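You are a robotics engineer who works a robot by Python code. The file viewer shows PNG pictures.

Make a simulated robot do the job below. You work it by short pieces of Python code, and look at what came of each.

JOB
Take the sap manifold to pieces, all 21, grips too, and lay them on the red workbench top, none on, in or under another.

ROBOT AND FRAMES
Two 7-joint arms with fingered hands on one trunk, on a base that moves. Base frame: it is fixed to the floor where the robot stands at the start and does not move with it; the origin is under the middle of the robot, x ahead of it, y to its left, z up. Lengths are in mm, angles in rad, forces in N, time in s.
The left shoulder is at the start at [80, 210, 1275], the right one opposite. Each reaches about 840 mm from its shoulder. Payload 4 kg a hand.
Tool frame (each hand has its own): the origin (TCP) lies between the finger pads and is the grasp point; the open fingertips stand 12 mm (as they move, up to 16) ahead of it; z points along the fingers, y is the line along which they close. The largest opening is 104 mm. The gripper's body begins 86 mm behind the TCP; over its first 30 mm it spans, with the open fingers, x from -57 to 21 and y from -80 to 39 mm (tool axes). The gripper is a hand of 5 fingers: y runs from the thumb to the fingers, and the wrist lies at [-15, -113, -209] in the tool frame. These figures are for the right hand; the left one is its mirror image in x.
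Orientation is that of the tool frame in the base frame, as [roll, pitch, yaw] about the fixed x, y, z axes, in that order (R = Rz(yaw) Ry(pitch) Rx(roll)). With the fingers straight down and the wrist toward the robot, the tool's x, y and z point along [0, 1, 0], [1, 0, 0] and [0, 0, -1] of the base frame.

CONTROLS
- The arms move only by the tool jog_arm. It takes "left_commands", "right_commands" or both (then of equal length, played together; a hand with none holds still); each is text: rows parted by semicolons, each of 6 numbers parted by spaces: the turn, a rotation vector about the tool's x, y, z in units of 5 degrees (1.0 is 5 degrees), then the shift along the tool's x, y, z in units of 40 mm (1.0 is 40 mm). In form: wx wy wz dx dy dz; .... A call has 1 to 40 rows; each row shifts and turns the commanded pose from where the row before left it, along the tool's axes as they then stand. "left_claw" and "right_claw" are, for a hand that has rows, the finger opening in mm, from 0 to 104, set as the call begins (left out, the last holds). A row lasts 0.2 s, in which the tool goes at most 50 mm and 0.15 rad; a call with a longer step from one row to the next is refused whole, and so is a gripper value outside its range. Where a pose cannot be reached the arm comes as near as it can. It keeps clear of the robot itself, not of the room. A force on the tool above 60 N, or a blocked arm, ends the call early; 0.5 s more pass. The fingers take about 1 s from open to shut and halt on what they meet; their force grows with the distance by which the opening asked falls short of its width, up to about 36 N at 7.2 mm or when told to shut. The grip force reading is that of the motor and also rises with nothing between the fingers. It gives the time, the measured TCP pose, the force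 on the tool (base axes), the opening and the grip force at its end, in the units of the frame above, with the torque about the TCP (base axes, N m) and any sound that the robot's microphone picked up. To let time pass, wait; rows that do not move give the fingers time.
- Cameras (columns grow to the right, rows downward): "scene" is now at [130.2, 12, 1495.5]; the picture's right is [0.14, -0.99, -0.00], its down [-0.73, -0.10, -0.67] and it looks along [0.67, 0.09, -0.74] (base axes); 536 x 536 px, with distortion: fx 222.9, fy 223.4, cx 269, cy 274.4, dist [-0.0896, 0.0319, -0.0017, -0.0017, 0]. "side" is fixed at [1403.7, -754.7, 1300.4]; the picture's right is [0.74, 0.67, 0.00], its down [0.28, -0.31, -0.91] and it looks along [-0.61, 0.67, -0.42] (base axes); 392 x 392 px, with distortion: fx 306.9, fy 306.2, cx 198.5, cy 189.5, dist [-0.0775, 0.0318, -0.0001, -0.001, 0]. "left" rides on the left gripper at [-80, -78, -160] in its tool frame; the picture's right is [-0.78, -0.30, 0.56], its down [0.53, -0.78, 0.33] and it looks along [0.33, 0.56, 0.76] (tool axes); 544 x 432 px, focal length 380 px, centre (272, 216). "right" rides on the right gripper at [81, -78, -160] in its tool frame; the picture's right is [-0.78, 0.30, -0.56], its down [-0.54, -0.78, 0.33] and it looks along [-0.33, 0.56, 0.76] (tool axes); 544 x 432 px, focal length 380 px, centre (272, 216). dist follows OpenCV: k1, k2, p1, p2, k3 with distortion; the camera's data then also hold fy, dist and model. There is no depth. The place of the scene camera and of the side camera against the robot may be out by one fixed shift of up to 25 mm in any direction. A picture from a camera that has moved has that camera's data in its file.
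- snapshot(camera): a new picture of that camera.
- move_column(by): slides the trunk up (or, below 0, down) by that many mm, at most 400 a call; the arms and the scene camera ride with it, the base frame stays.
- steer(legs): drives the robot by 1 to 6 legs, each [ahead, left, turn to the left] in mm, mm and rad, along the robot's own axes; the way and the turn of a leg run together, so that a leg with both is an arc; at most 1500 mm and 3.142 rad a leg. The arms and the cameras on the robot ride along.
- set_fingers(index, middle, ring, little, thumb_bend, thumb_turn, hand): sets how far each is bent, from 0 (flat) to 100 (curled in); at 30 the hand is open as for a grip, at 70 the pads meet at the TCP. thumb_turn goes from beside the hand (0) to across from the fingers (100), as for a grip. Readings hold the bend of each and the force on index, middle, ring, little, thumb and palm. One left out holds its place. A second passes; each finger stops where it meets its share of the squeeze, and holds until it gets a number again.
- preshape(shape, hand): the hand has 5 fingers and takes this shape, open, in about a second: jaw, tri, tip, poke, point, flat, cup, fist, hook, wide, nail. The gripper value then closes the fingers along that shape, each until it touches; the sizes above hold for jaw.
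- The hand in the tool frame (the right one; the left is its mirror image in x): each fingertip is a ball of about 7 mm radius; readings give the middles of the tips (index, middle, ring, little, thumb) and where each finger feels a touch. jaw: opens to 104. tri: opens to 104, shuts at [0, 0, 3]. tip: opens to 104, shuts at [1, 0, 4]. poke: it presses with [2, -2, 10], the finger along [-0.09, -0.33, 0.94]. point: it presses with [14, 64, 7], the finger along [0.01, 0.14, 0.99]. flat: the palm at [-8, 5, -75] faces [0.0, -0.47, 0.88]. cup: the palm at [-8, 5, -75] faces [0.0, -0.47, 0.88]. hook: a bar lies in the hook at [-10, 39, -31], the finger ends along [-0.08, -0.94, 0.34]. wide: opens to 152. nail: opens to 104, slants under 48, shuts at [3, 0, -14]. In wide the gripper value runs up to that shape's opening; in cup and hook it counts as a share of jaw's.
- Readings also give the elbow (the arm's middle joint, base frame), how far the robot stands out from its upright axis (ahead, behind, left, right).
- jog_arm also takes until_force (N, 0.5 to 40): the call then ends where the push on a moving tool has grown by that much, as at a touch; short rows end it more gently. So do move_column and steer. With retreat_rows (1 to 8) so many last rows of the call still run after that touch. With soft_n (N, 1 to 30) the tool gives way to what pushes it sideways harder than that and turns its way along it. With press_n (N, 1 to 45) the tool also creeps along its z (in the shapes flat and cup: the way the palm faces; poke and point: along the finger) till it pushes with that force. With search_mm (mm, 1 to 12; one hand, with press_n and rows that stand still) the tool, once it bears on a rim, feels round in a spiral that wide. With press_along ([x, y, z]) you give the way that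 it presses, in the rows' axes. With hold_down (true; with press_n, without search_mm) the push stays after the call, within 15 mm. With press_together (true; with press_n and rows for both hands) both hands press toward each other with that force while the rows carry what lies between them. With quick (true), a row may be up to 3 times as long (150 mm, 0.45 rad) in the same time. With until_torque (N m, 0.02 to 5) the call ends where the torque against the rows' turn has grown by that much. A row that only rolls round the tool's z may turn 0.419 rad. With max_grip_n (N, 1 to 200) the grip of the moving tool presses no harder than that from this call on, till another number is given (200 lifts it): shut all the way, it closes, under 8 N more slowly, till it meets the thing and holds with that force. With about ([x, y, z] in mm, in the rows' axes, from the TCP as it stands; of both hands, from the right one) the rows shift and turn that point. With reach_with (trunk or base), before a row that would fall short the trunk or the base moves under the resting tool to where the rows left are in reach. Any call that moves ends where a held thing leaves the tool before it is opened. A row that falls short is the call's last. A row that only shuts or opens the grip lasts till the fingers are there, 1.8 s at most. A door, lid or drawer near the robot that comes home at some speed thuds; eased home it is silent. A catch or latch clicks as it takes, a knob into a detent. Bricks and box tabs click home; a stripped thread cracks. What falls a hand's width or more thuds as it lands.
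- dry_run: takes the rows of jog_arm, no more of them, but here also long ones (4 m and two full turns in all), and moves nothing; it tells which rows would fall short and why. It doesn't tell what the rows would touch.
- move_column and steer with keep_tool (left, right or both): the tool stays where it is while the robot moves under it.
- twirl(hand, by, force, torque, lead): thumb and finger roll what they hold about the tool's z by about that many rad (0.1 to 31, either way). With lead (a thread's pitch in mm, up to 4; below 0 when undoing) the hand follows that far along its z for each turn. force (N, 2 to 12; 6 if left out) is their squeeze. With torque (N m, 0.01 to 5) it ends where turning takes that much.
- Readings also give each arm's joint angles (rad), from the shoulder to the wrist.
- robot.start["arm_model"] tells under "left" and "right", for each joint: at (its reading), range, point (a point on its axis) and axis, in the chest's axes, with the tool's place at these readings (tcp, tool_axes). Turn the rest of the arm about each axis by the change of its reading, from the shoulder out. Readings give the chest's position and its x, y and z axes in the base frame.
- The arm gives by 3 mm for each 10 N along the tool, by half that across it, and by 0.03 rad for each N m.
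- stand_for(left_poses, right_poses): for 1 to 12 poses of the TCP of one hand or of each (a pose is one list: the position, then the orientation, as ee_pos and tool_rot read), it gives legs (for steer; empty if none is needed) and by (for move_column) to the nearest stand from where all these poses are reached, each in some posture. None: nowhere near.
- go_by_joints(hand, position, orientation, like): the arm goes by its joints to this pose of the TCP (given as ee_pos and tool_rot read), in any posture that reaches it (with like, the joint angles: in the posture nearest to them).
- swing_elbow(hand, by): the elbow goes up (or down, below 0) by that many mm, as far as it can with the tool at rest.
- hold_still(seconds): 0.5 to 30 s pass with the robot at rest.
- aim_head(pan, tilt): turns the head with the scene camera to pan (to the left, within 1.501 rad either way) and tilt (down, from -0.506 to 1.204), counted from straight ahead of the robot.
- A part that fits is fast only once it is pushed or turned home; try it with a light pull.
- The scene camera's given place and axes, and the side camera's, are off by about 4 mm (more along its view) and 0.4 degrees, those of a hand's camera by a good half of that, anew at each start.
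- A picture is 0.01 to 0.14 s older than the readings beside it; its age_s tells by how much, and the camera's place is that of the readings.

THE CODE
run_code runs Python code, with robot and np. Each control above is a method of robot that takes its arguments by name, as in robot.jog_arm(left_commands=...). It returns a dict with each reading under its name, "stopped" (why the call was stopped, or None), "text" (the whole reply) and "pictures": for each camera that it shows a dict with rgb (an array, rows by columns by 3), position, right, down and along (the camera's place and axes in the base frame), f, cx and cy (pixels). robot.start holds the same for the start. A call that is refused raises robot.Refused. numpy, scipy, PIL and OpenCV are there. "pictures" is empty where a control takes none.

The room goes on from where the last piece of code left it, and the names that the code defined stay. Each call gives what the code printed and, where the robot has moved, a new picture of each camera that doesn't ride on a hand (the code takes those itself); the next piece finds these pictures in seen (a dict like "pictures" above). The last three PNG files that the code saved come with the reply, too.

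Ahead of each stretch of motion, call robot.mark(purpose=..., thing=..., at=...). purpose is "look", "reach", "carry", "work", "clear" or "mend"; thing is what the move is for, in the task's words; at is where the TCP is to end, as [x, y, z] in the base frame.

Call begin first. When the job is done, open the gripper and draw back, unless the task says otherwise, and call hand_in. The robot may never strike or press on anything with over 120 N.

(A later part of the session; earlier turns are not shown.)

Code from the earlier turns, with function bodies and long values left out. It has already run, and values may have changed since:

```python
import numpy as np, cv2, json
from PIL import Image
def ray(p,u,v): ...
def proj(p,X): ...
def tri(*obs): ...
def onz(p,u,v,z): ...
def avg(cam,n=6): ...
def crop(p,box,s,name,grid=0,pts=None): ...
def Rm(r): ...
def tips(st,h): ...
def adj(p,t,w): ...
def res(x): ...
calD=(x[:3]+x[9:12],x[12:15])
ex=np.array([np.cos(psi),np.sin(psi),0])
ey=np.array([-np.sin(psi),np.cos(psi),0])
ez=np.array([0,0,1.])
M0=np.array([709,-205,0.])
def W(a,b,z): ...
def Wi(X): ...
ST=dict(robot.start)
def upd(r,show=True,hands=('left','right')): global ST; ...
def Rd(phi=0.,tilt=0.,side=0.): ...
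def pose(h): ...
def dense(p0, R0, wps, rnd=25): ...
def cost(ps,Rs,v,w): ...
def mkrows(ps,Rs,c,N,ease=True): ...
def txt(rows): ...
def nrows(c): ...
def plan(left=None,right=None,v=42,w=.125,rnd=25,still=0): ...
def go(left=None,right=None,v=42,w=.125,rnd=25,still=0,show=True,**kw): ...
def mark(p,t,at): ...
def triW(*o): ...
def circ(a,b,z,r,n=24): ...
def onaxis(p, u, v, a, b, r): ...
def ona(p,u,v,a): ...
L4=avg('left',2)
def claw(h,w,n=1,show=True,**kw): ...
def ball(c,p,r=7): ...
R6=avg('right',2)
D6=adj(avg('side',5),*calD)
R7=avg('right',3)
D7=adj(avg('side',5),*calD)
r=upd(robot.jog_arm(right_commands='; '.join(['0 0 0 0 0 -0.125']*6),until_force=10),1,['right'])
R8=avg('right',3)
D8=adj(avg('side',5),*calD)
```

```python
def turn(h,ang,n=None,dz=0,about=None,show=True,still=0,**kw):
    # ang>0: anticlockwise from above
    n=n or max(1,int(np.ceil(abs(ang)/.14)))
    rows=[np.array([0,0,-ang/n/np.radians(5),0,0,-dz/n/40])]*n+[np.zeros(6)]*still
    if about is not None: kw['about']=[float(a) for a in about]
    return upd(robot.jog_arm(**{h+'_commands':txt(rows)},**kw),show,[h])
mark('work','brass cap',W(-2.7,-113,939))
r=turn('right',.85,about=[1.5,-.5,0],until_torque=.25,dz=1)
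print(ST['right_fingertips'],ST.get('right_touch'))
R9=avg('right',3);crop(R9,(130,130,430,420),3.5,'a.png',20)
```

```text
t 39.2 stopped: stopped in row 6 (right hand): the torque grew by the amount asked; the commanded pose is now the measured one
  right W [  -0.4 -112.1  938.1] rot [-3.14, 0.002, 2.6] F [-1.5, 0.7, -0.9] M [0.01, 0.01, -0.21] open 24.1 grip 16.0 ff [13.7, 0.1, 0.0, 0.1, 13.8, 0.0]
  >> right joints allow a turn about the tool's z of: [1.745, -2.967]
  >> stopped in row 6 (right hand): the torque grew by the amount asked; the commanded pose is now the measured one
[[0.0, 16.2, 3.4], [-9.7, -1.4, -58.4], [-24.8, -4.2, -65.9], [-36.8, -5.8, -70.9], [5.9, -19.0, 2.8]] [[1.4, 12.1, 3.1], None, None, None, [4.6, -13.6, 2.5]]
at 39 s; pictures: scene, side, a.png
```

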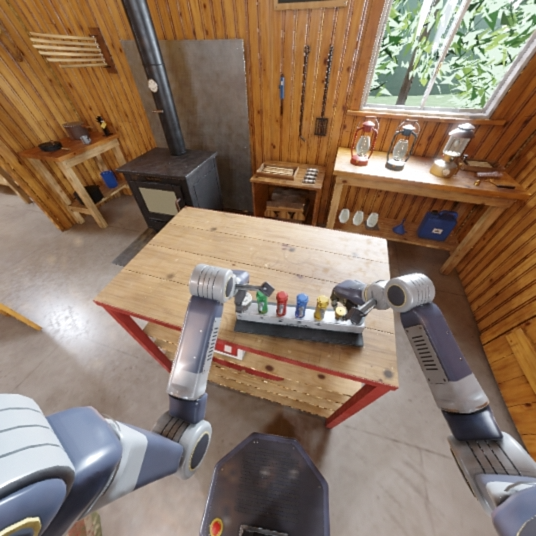

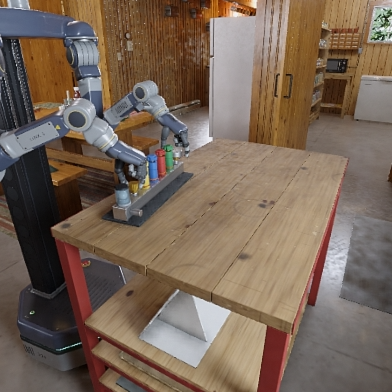

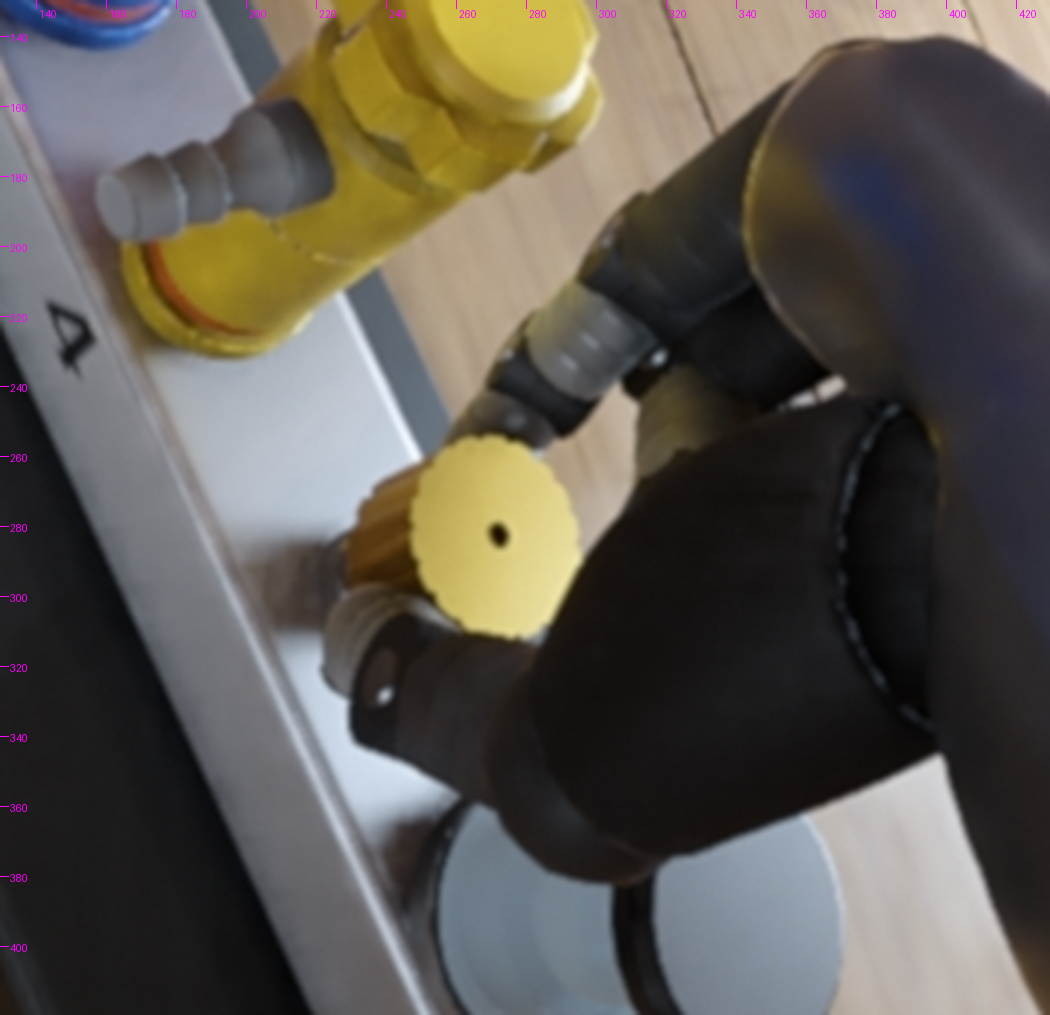

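```python
mark('work','brass cap',W(-2.7,-113,965))
r=turn('right',-.62,about=[3,-.7,0],max_grip_n=24)
print(ST['right_fingertips'],ST.get('right_touch'))
r=upd(robot.jog_arm(right_commands='; '.join(['0 0 0 0 0 -0.125']*7),until_force=18),1,['right'])
print(ST['right_fingertips'],ST.get('right_touch'))
R8=avg('right',3);crop(R8,(80,130,380,420),3.5,'a.png',20)
D8=adj(avg('side',5),*calD)
crop(D8,(95,135,200,232),11,'b.png',10)
```

```text
t 40.7 stopped: None
  right W [  -2.9 -110.1  939.6] rot [3.137, 0.001, 1.992] F [-0.6, 8.6, -1.4] M [0.03, -0.01, 0.09] open 19.2 grip 23.7 ff [26.5, 0.0, 0.1, 0.1, 21.2, 0.0]
  >> right joints allow a turn about the tool's z of: [1.047, -3.491]
[[2.2, 15.3, 4.3], [-9.7, -1.4, -58.4], [-24.8, -4.2, -65.9], [-36.8, -5.8, -70.9], [-7.5, -17.4, 1.8]] [[0.6, 11.7, 3.7], None, None, None, [-5.1, -14.0, 1.9]]
t 42.0 stopped: stopped in row 4 (right hand): the force on the tool changed by as much as was asked; the commanded pose now lies on the row's line, as far along as the tool got
  right W [  -3.2 -110.3  943.5] rot [-3.135, -0.004, 1.996] F [2.3, 2.6, 1.6] M [0.04, 0.02, 0.07] open 16.1 grip 24.3 ff [25.9, 0.0, 0.1, 0.1, 22.9, 0.1]
  >> right joints allow a turn about the tool's z of: [1.047, -3.491]
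  >> stopped in row 4 (right hand): the force on the tool changed by as much as was asked; the commanded pose now lies on the row's line, as far along as the tool got
[[2.8, 15.9, 4.6], [-9.7, -1.4, -58.4], [-24.8, -4.2, -65.9], [-36.8, -5.8, -70.9], [-5.0, -17.4, 2.3]] [[1.0, 13.4, 3.8], None, None, None, [-3.1, -13.2, 1.6]]
at 42 s; pictures: scene, side, a.png, b.png
```

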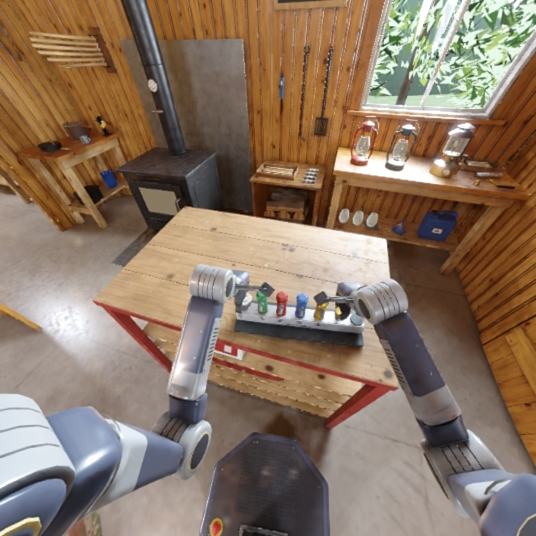

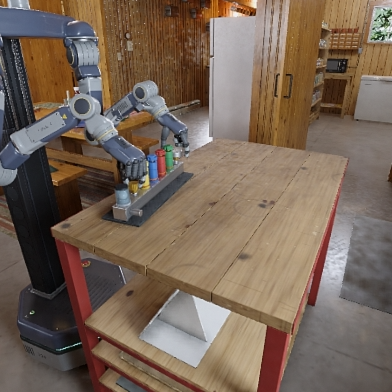

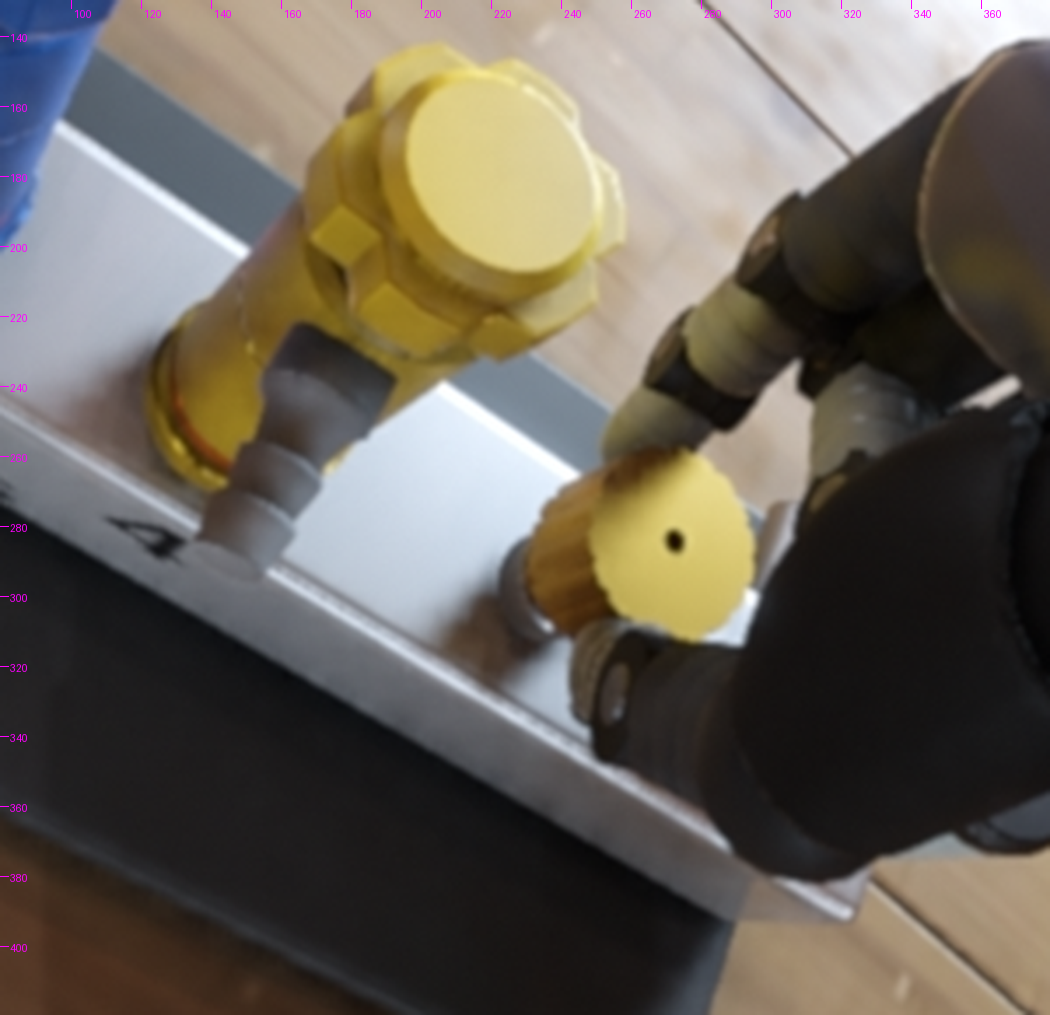

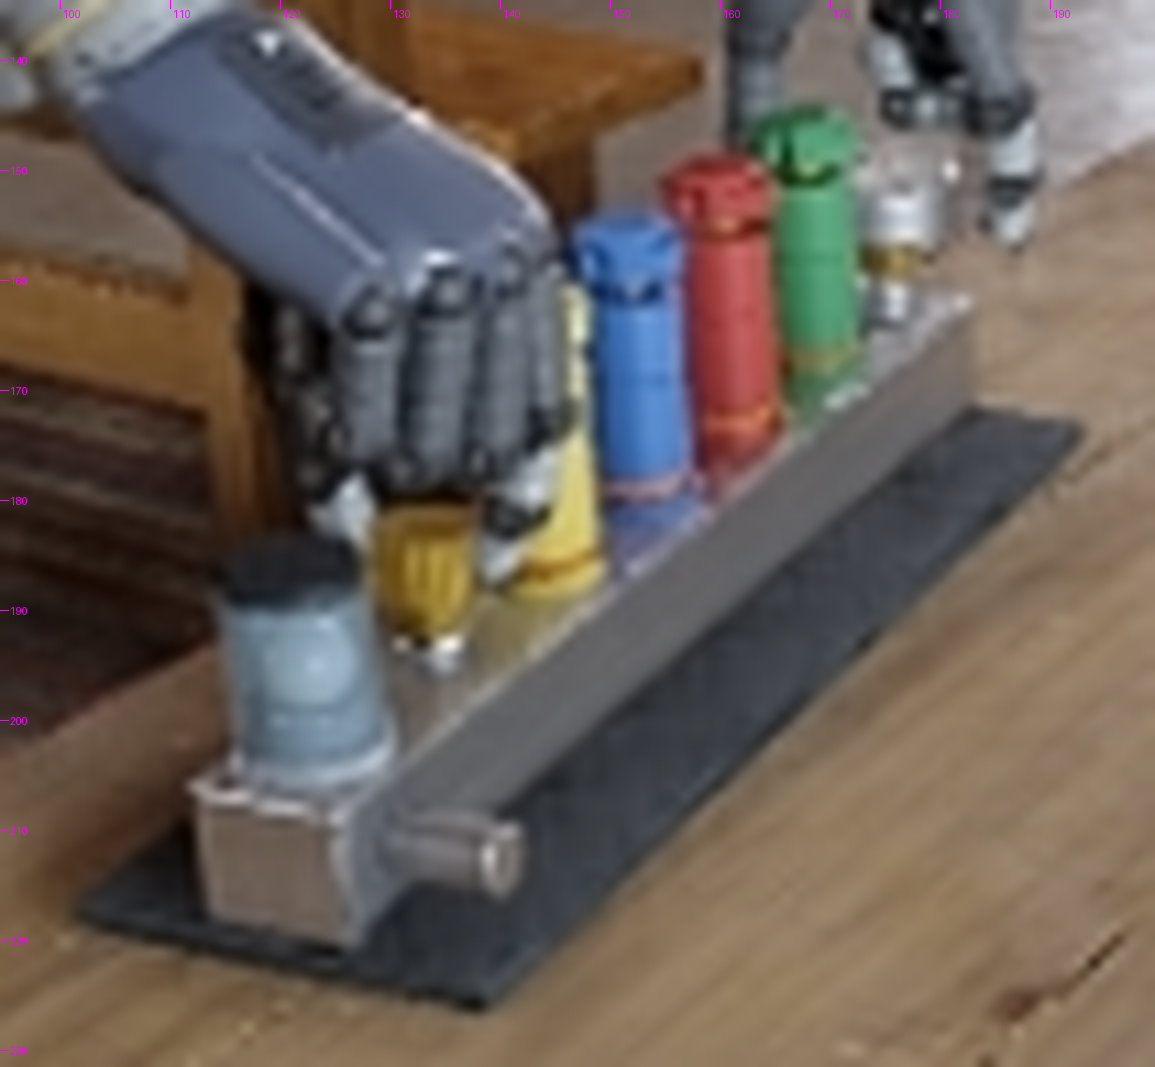

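```python
mark('reach','yellow grip',W(0.5,-54,987))
r=go(right=[(W(-3,-111,944),None),(W(-2,-108,1015),Rd()),(W(0.5,-54.5,1018),Rd())],right_claw=55,v=35)
r=upd(robot.preshape(shape='tri',hand='right'),1,['right']);print(ST['right_fingertips'])
R10=avg('right',3);crop(R10,(0,100,400,432),3,'a.png',20)
```

```text
t 43.5 stopped: None
  right W [   0.2  -56.7 1017.2] rot [-3.141, 0.0, 1.951] F [0.7, 0.6, 0.1] M [0.01, 0.0, 0.0] open 55.4 grip 0.1 ff [0.0, 0.1, 0.0, 0.0, 0.0, 0.1]
  >> right joints allow a turn about the tool's z of: [0.524, -3.665]
t 44.4 stopped: None
  right W [  -0.1  -56.7 1016.7] rot [-3.141, 0.0, 1.951] F [-0.4, 0.2, -0.6] M [0.0, -0.02, 0.02] open 100.8 grip 0.0 ff [0.1, 0.1, 0.1, 0.1, 0.1, 0.1]
[[7.5, 58.2, 2.8], [-8.8, 54.0, 4.2], [-25.4, -6.4, -56.2], [-36.5, -7.7, -61.7], [0.1, -59.8, 2.5]]
at 44 s; pictures: scene, side, a.png
```

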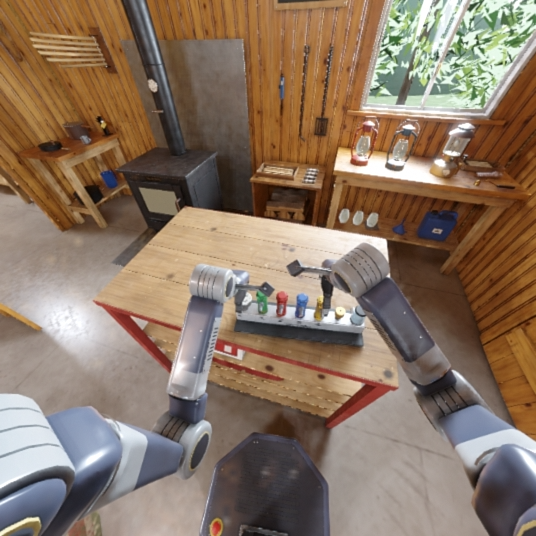

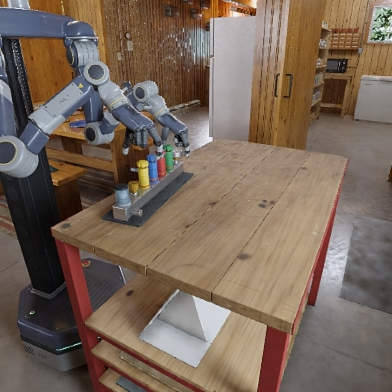

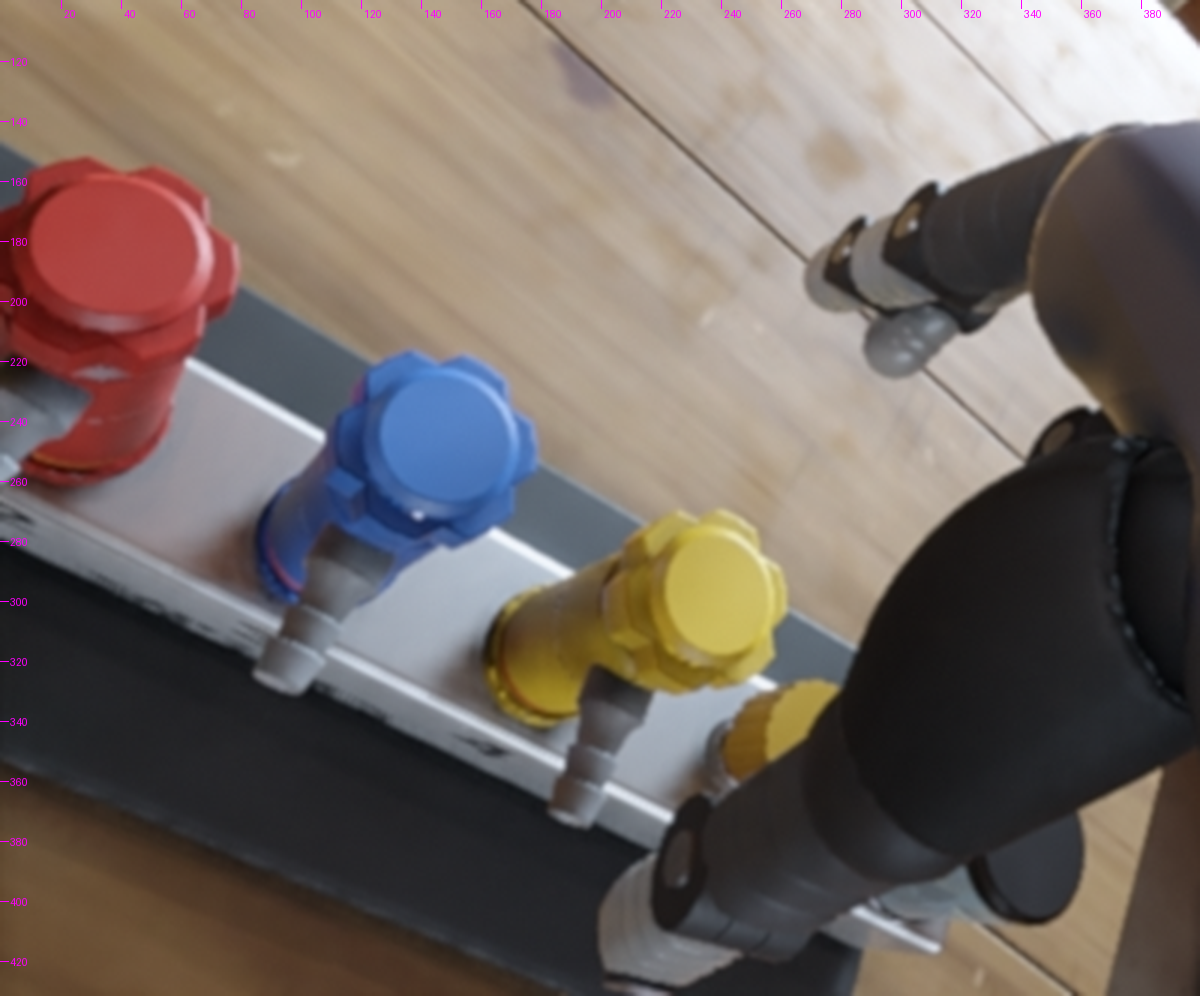

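```python
print('yel',Wi(onz(R10,237.5,295.8,991.5)),'blue',Wi(onz(R10,147.8,245.8,991.5)))
def tch(h): print('  tips',[ST[h+'_fingertips'][i] for i in (0,1,4)],'touch',ST.get(h+'_touch'))
def pull(h,n,step,f,**kw):
    r=upd(robot.jog_arm(**{h+'_commands':'; '.join(['0 0 0 0 0 %.4f'%(-step/40)]*n)},until_force=f,**kw),1,[h]);tch(h);return r
r=go(right=[(W(0,-56.2,987),Rd())],right_claw=52,v=25)
mark('work','yellow grip',W(0,-56,1015))
r=claw('right',0,2,max_grip_n=20);tch('right')
r=pull('right',6,5,14)
R11=avg('right',3);crop(R11,(100,150,400,432),3.5,'a.png',20)
D8=adj(avg('side',5),*calD)
crop(D8,(95,125,200,232),10,'b.png',10)
```

```text
yel [ -0.7 -54.2 991.5] blue [ -1.5   1.4 991.5]
t 45.3 stopped: None
  right W [  0.3 -54.9 987.5] rot [-3.141, 0.0, 1.952] F [-0.6, -0.3, -0.4] M [0.04, 0.0, 0.01] open 57.0 grip 9.6 ff [0.0, 0.0, 0.1, 0.1, 0.0, 0.1]
  >> right joints allow a turn about the tool's z of: [0.698, -3.665]
t 47.2 stopped: None
  right W [  0.3 -55.  987.6] rot [3.139, 0.0, 1.951] F [0.1, -0.3, -0.7] M [0.02, 0.02, 0.03] open 24.7 grip 13.7 ff [4.4, 5.8, 0.1, 0.0, 9.3, 0.1]
  >> right joints allow a turn about the tool's z of: [0.698, -3.665]
  tips [[9.1, 16.0, 4.2], [-9.9, 18.9, 4.5], [0.7, -21.8, 3.5]] touch [[6.5, 11.9, 3.8], [-6.9, 14.8, 3.7], None, None, [-1.0, -16.9, 2.9]]
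t 49.0 stopped: None
  right W [   0.3  -53.9 1017.9] rot [3.141, 0.0, 1.952] F [0.9, 0.2, -0.3] M [0.01, 0.01, -0.01] open 22.1 grip 19.8 ff [8.0, 9.3, 0.1, 0.1, 16.4, 0.0]
  >> right joints allow a turn about the tool's z of: [0.524, -3.665]
  tips [[9.1, 15.1, 4.1], [-7.5, 19.3, 3.7], [-0.8, -21.3, 2.5]] touch [[6.2, 10.7, 4.1], [-6.8, 13.8, 4.9], None, None, [-1.8, -16.6, 2.9]]
at 49 s; pictures: scene, side, a.png, b.png
```

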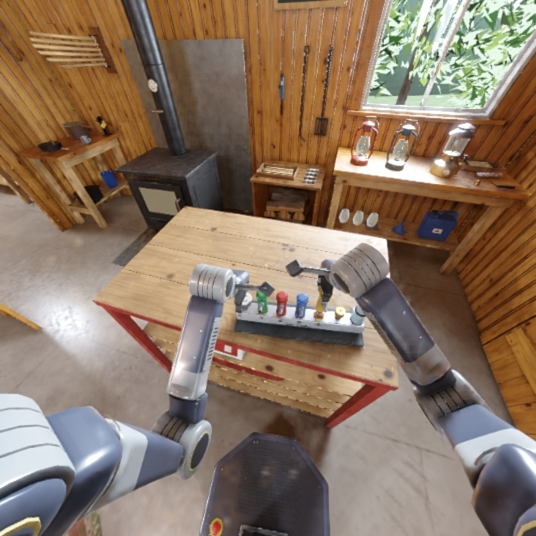

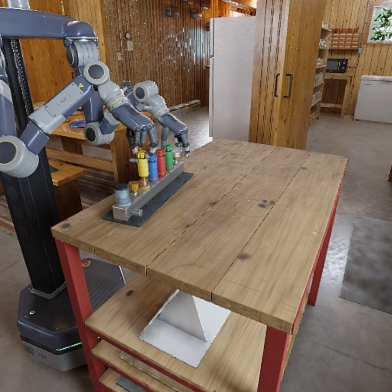

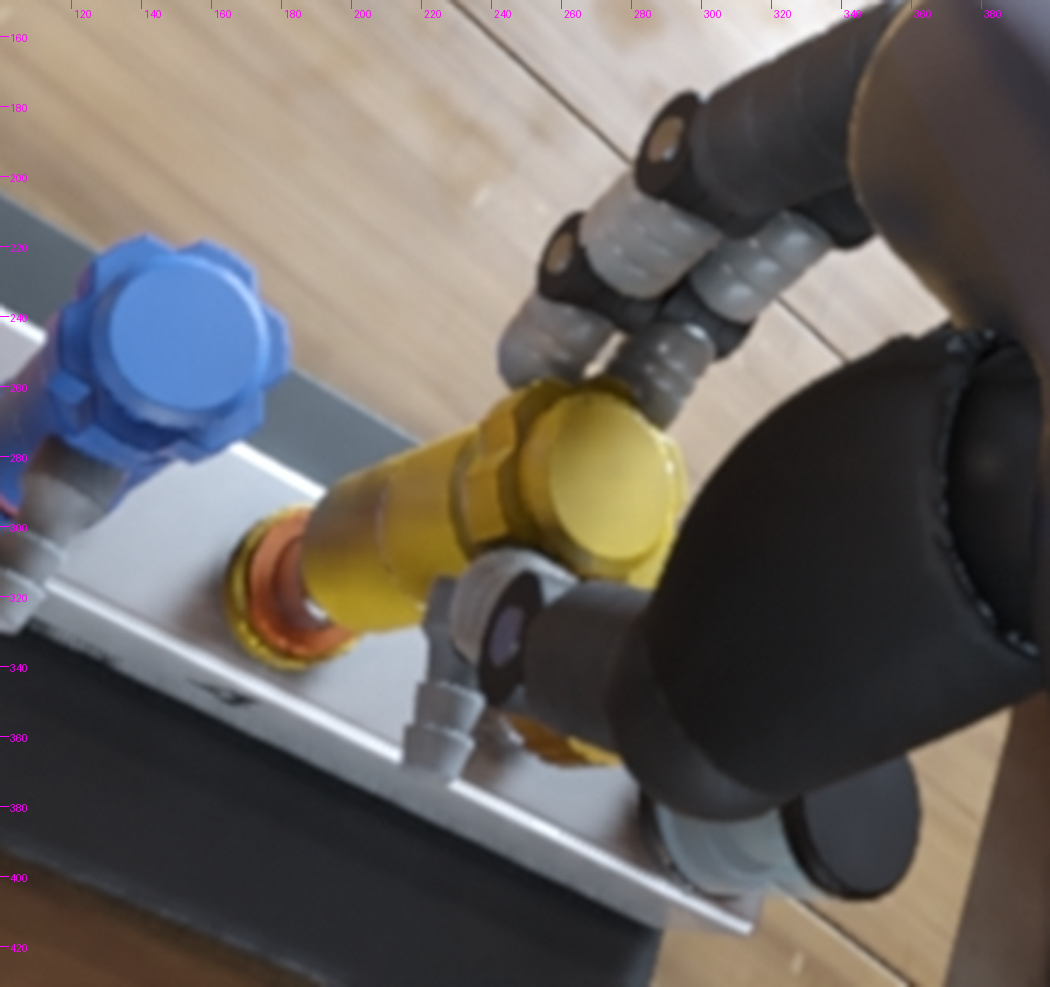

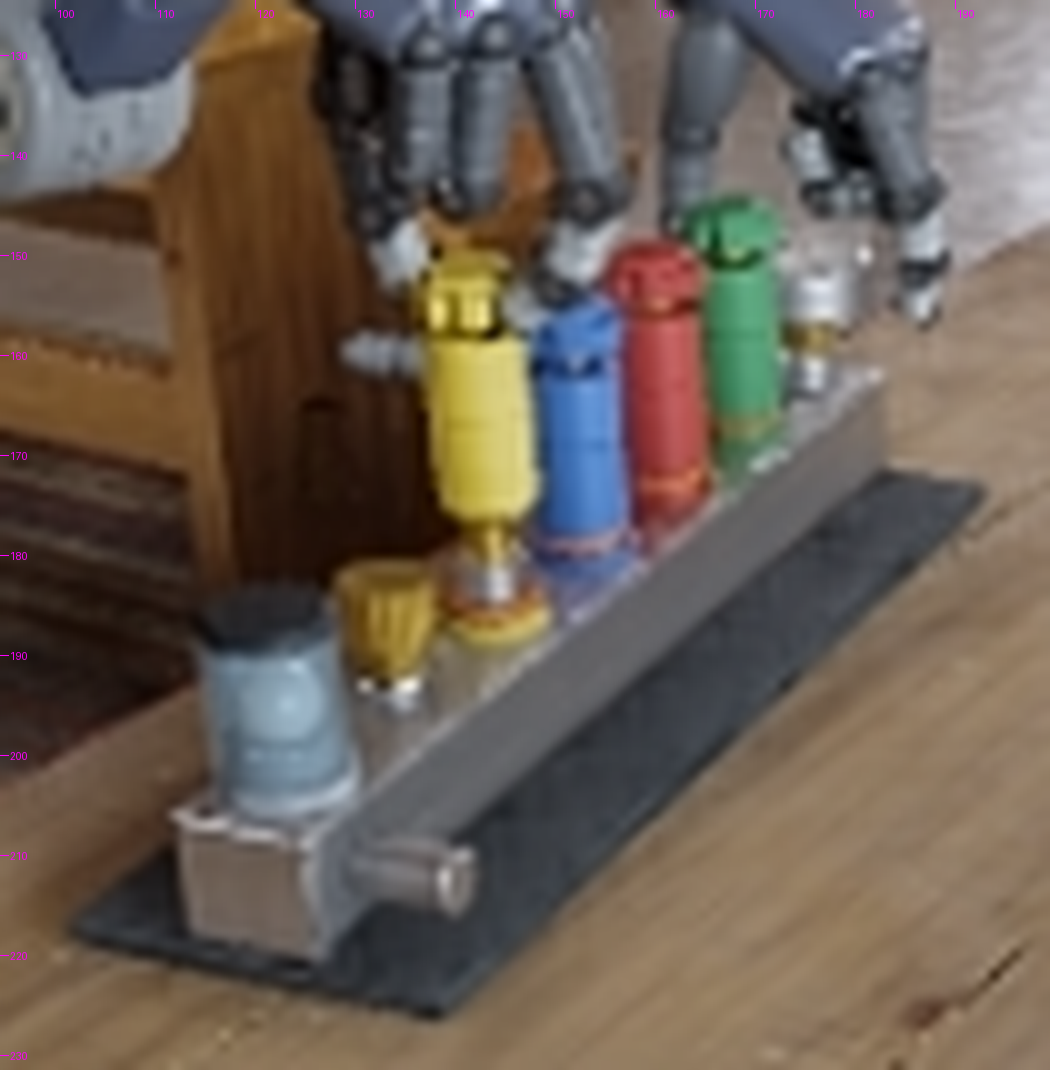

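```python
mark('work','vacuum gauge',W(1,166.5,975))
r=go(left=[(W(1.5,166.6,949.5),Rd())],left_claw=0,max_grip_n=24,still=4);tch('left')
r=pull('left',10,3,18)
L11=avg('left',3);crop(L11,(150,130,544,432),3,'a.png',20)
D8=adj(avg('side',5),*calD)
crop(D8,(95,125,200,232),10,'b.png',10)
```

```text
t 50.4 stopped: None
  left W [  2.2 167.3 950.1] rot [3.139, -0.003, 1.957] F [1.6, 0.1, 0.0] M [0.02, 0.03, -0.02] open 44.7 grip 0.1 ff [1.1, 0.0, 0.0, 0.0, 0.4, 0.0]
  >> left joints allow a turn about the tool's z of: [3.665, -3.142]
  tips [[-0.4, 27.1, 3.5], [8.7, -3.6, -46.7], [-0.5, -32.7, 3.5]] touch [[-1.3, 22.2, 3.6], None, None, None, [-0.8, -26.1, 3.1]]
t 51.8 stopped: stopped in row 5 (left hand): the force on the tool changed by as much as was asked; the commanded pose now lies on the row's line, as far along as the tool got
  left W [  1.5 168.2 951.7] rot [3.136, -0.003, 1.959] F [-0.8, 0.9, -7.8] M [0.05, 0.0, 0.04] open 33.5 grip 23.8 ff [22.9, 0.1, 0.0, 0.1, 23.1, 0.1]
  >> left joints allow a turn about the tool's z of: [3.665, -3.142]
  >> stopped in row 5 (left hand): the force on the tool changed by as much as was asked; the commanded pose now lies on the row's line, as far along as the tool got
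  tips [[-1.1, 25.2, 3.5], [9.3, -4.6, -57.7], [-0.4, -31.0, 3.5]] touch [[-0.5, 21.9, 3.7], None, None, None, [-1.3, -26.3, 3.0]]
at 52 s; pictures: scene, side, a.png, b.png
```

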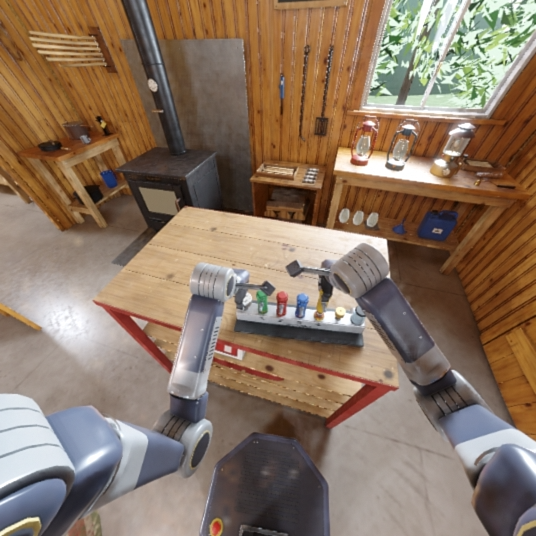

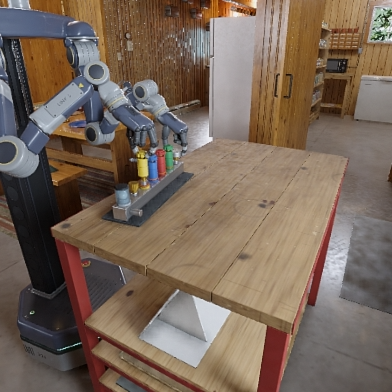

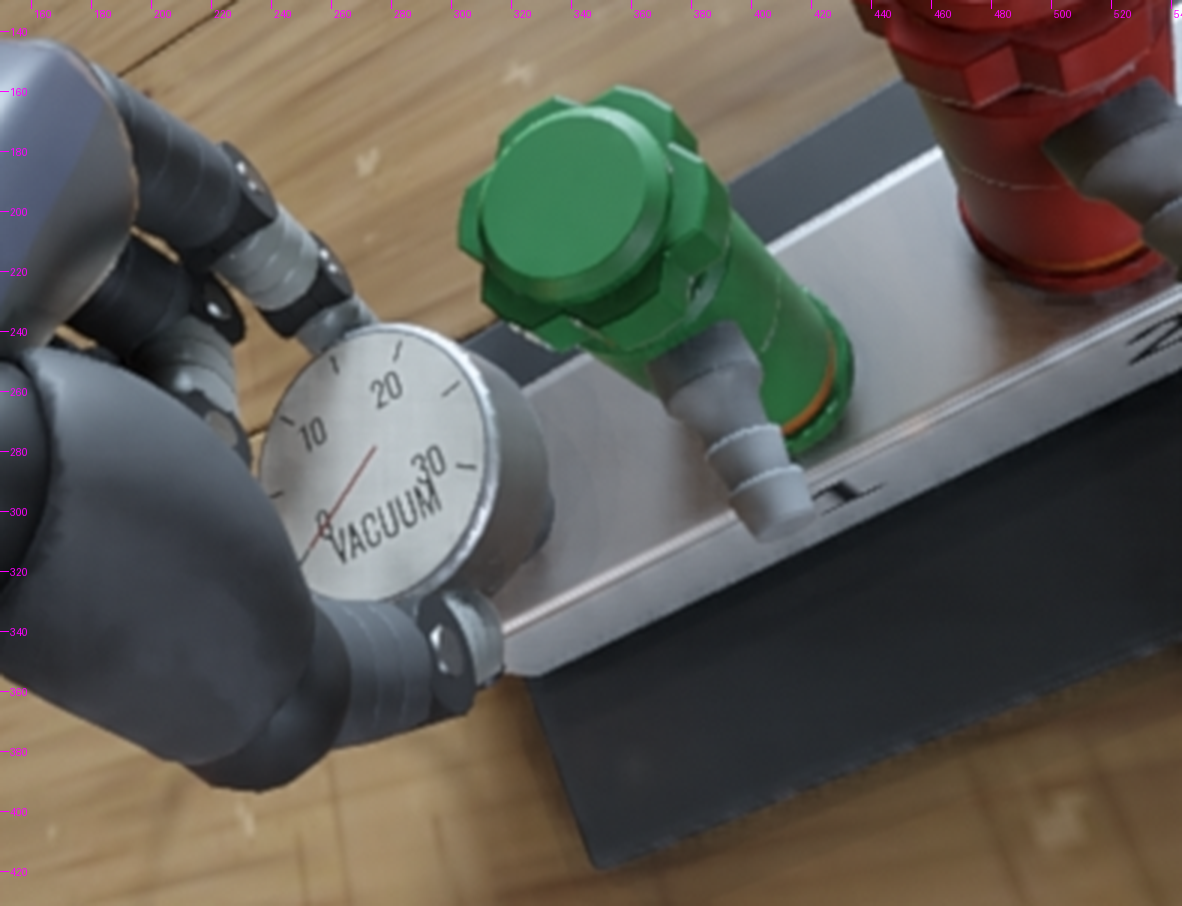

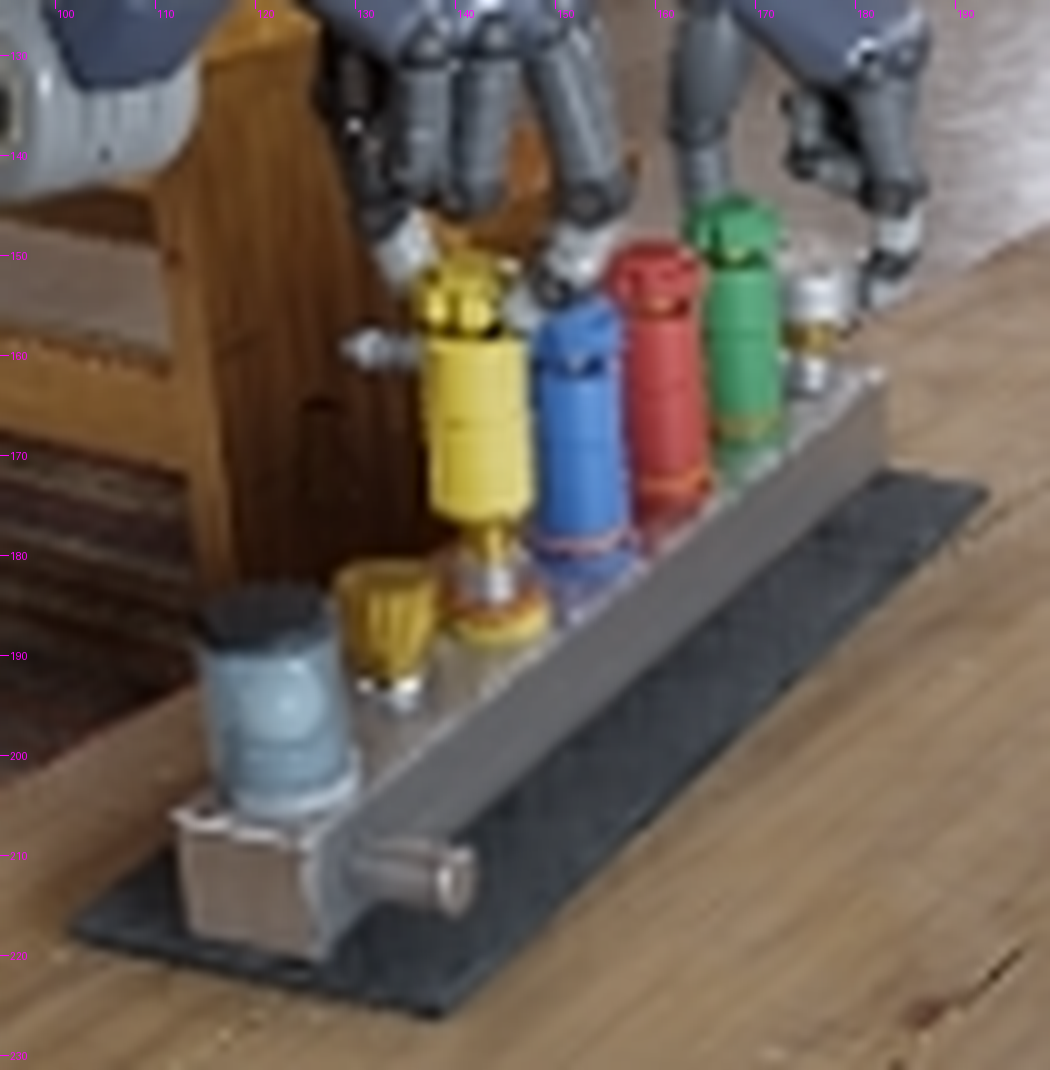

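```python
mark('work','vacuum gauge',W(1,168,950))
r=turn('left',.5,n=5,dz=-1,about=[-.9,-2.2,0],until_torque=.35);tch('left')
L12=avg('left',3);crop(L12,(150,130,544,432),3,'a.png',20)
def topview(p,a0,a1,b0,b1,z,s=6):
    A,B=np.meshgrid(np.arange(a1,a0,-1/s),np.arange(b1,b0,-1/s),indexing='ij')
    X=M0+A.reshape(-1,1)*ex+B.reshape(-1,1)*ey+z*ez
    uv=proj(p,X).reshape(*A.shape,2).astype(np.float32)
    return cv2.remap(p['rgb'],uv[...,0],uv[...,1],cv2.INTER_CUBIC)
Image.fromarray(np.hstack([topview(p,-35,35,133,203,957) for p in (L4,L11,L12)])).save('b.png')
```

```text
t 53.7 stopped: None
  left W [  0.9 169.4 949.8] rot [3.138, 0.002, 2.452] F [-1.2, 2.0, -1.0] M [0.02, 0.01, -0.1] open 34.6 grip 23.6 ff [23.8, 0.1, 0.1, 0.0, 23.3, 0.0]
  >> left joints allow a turn about the tool's z of: [4.189, -2.618]
  tips [[-1.8, 25.3, 5.7], [9.5, -3.1, -59.2], [-0.4, -31.0, 3.5]] touch [[-2.6, 20.1, 5.1], None, None, None, [-1.1, -26.0, 2.6]]
at 54 s; pictures: scene, side, a.png, b.png
```

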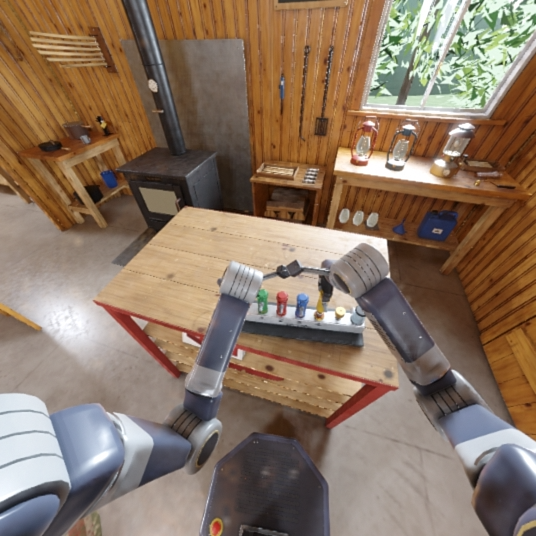

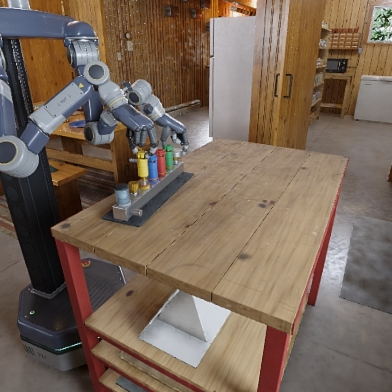

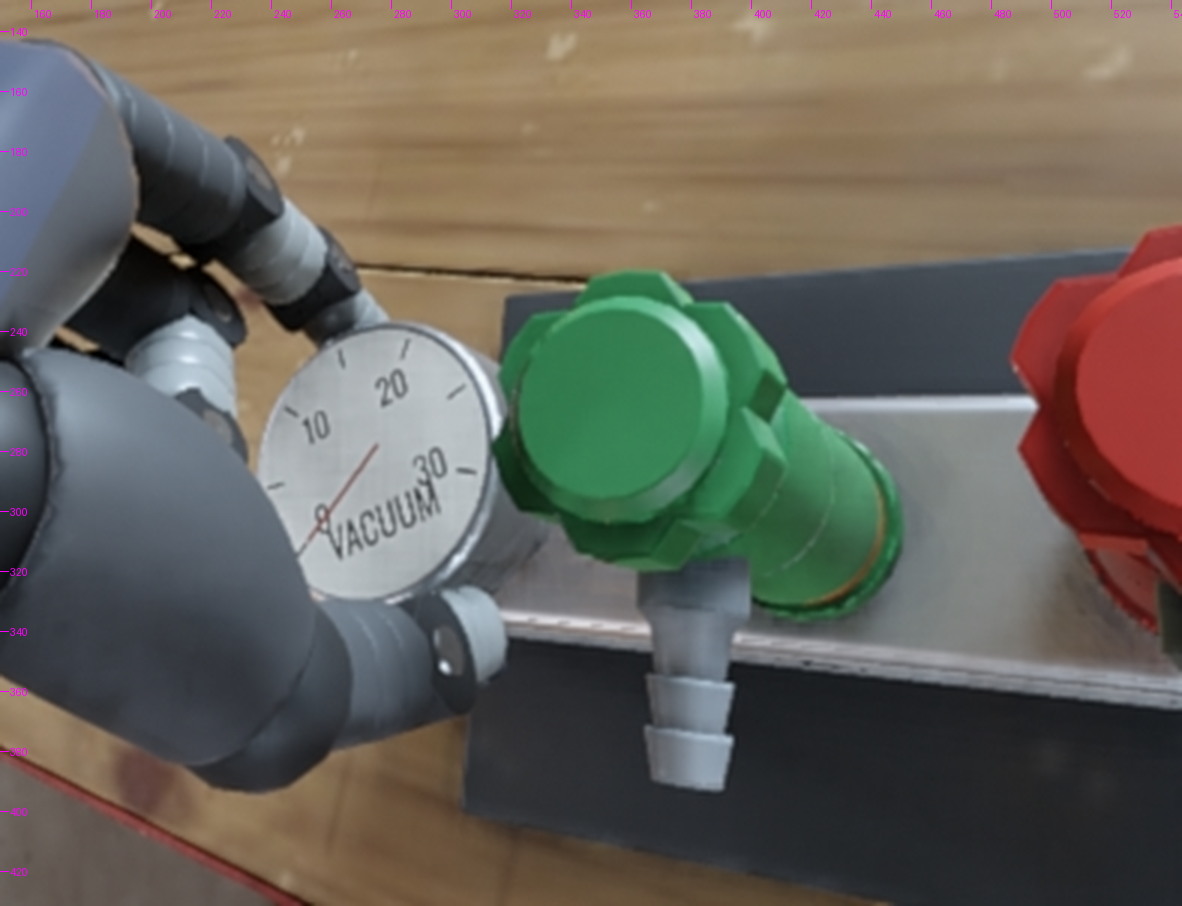

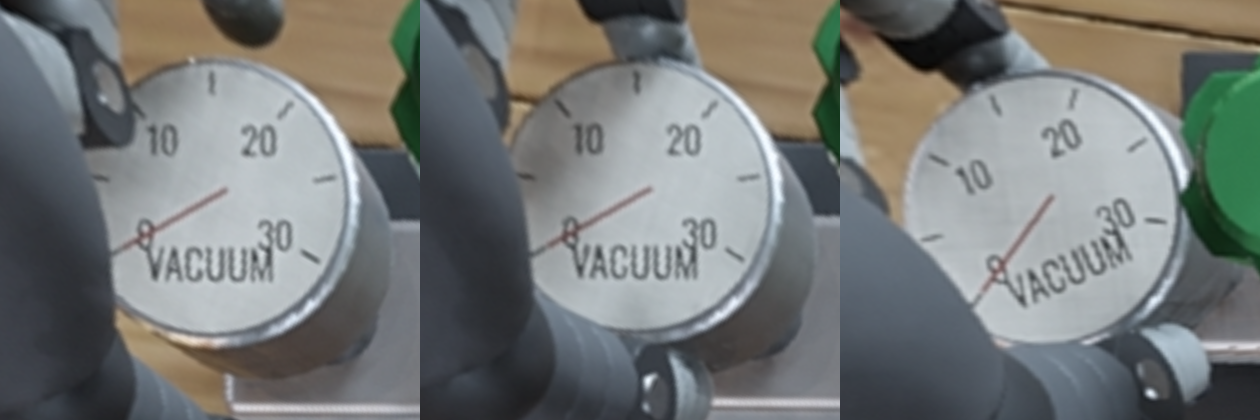

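```python
mark('work','vacuum gauge',W(1,168,955))
r=turn('left',.3,n=7,about=[-1.5,-2.8,0],press_n=12,press_along=[0,0,-1]);tch('left')
L13=avg('left',3);crop(L13,(150,130,544,432),3,'a.png',20)
D8=adj(avg('side',5),*calD)
crop(D8,(95,125,200,232),10,'b.png',10)
```

```text
t 55.6 stopped: None
  left W [ -0.6 170.8 951.3] rot [-3.14, -0.007, 2.755] F [-0.2, 3.2, -10.9] M [0.1, 0.01, -0.03] open 34.5 grip 23.8 ff [23.9, 0.0, 0.0, 0.0, 21.4, 0.0]
  >> left joints allow a turn about the tool's z of: [4.538, -2.269]
  tips [[-1.8, 25.3, 5.7], [9.5, -3.1, -59.2], [-2.5, -30.4, 2.5]] touch [[-3.3, 22.3, 5.3], None, None, None, [-0.8, -26.4, 3.0]]
at 56 s; pictures: scene, side, a.png, b.png
```

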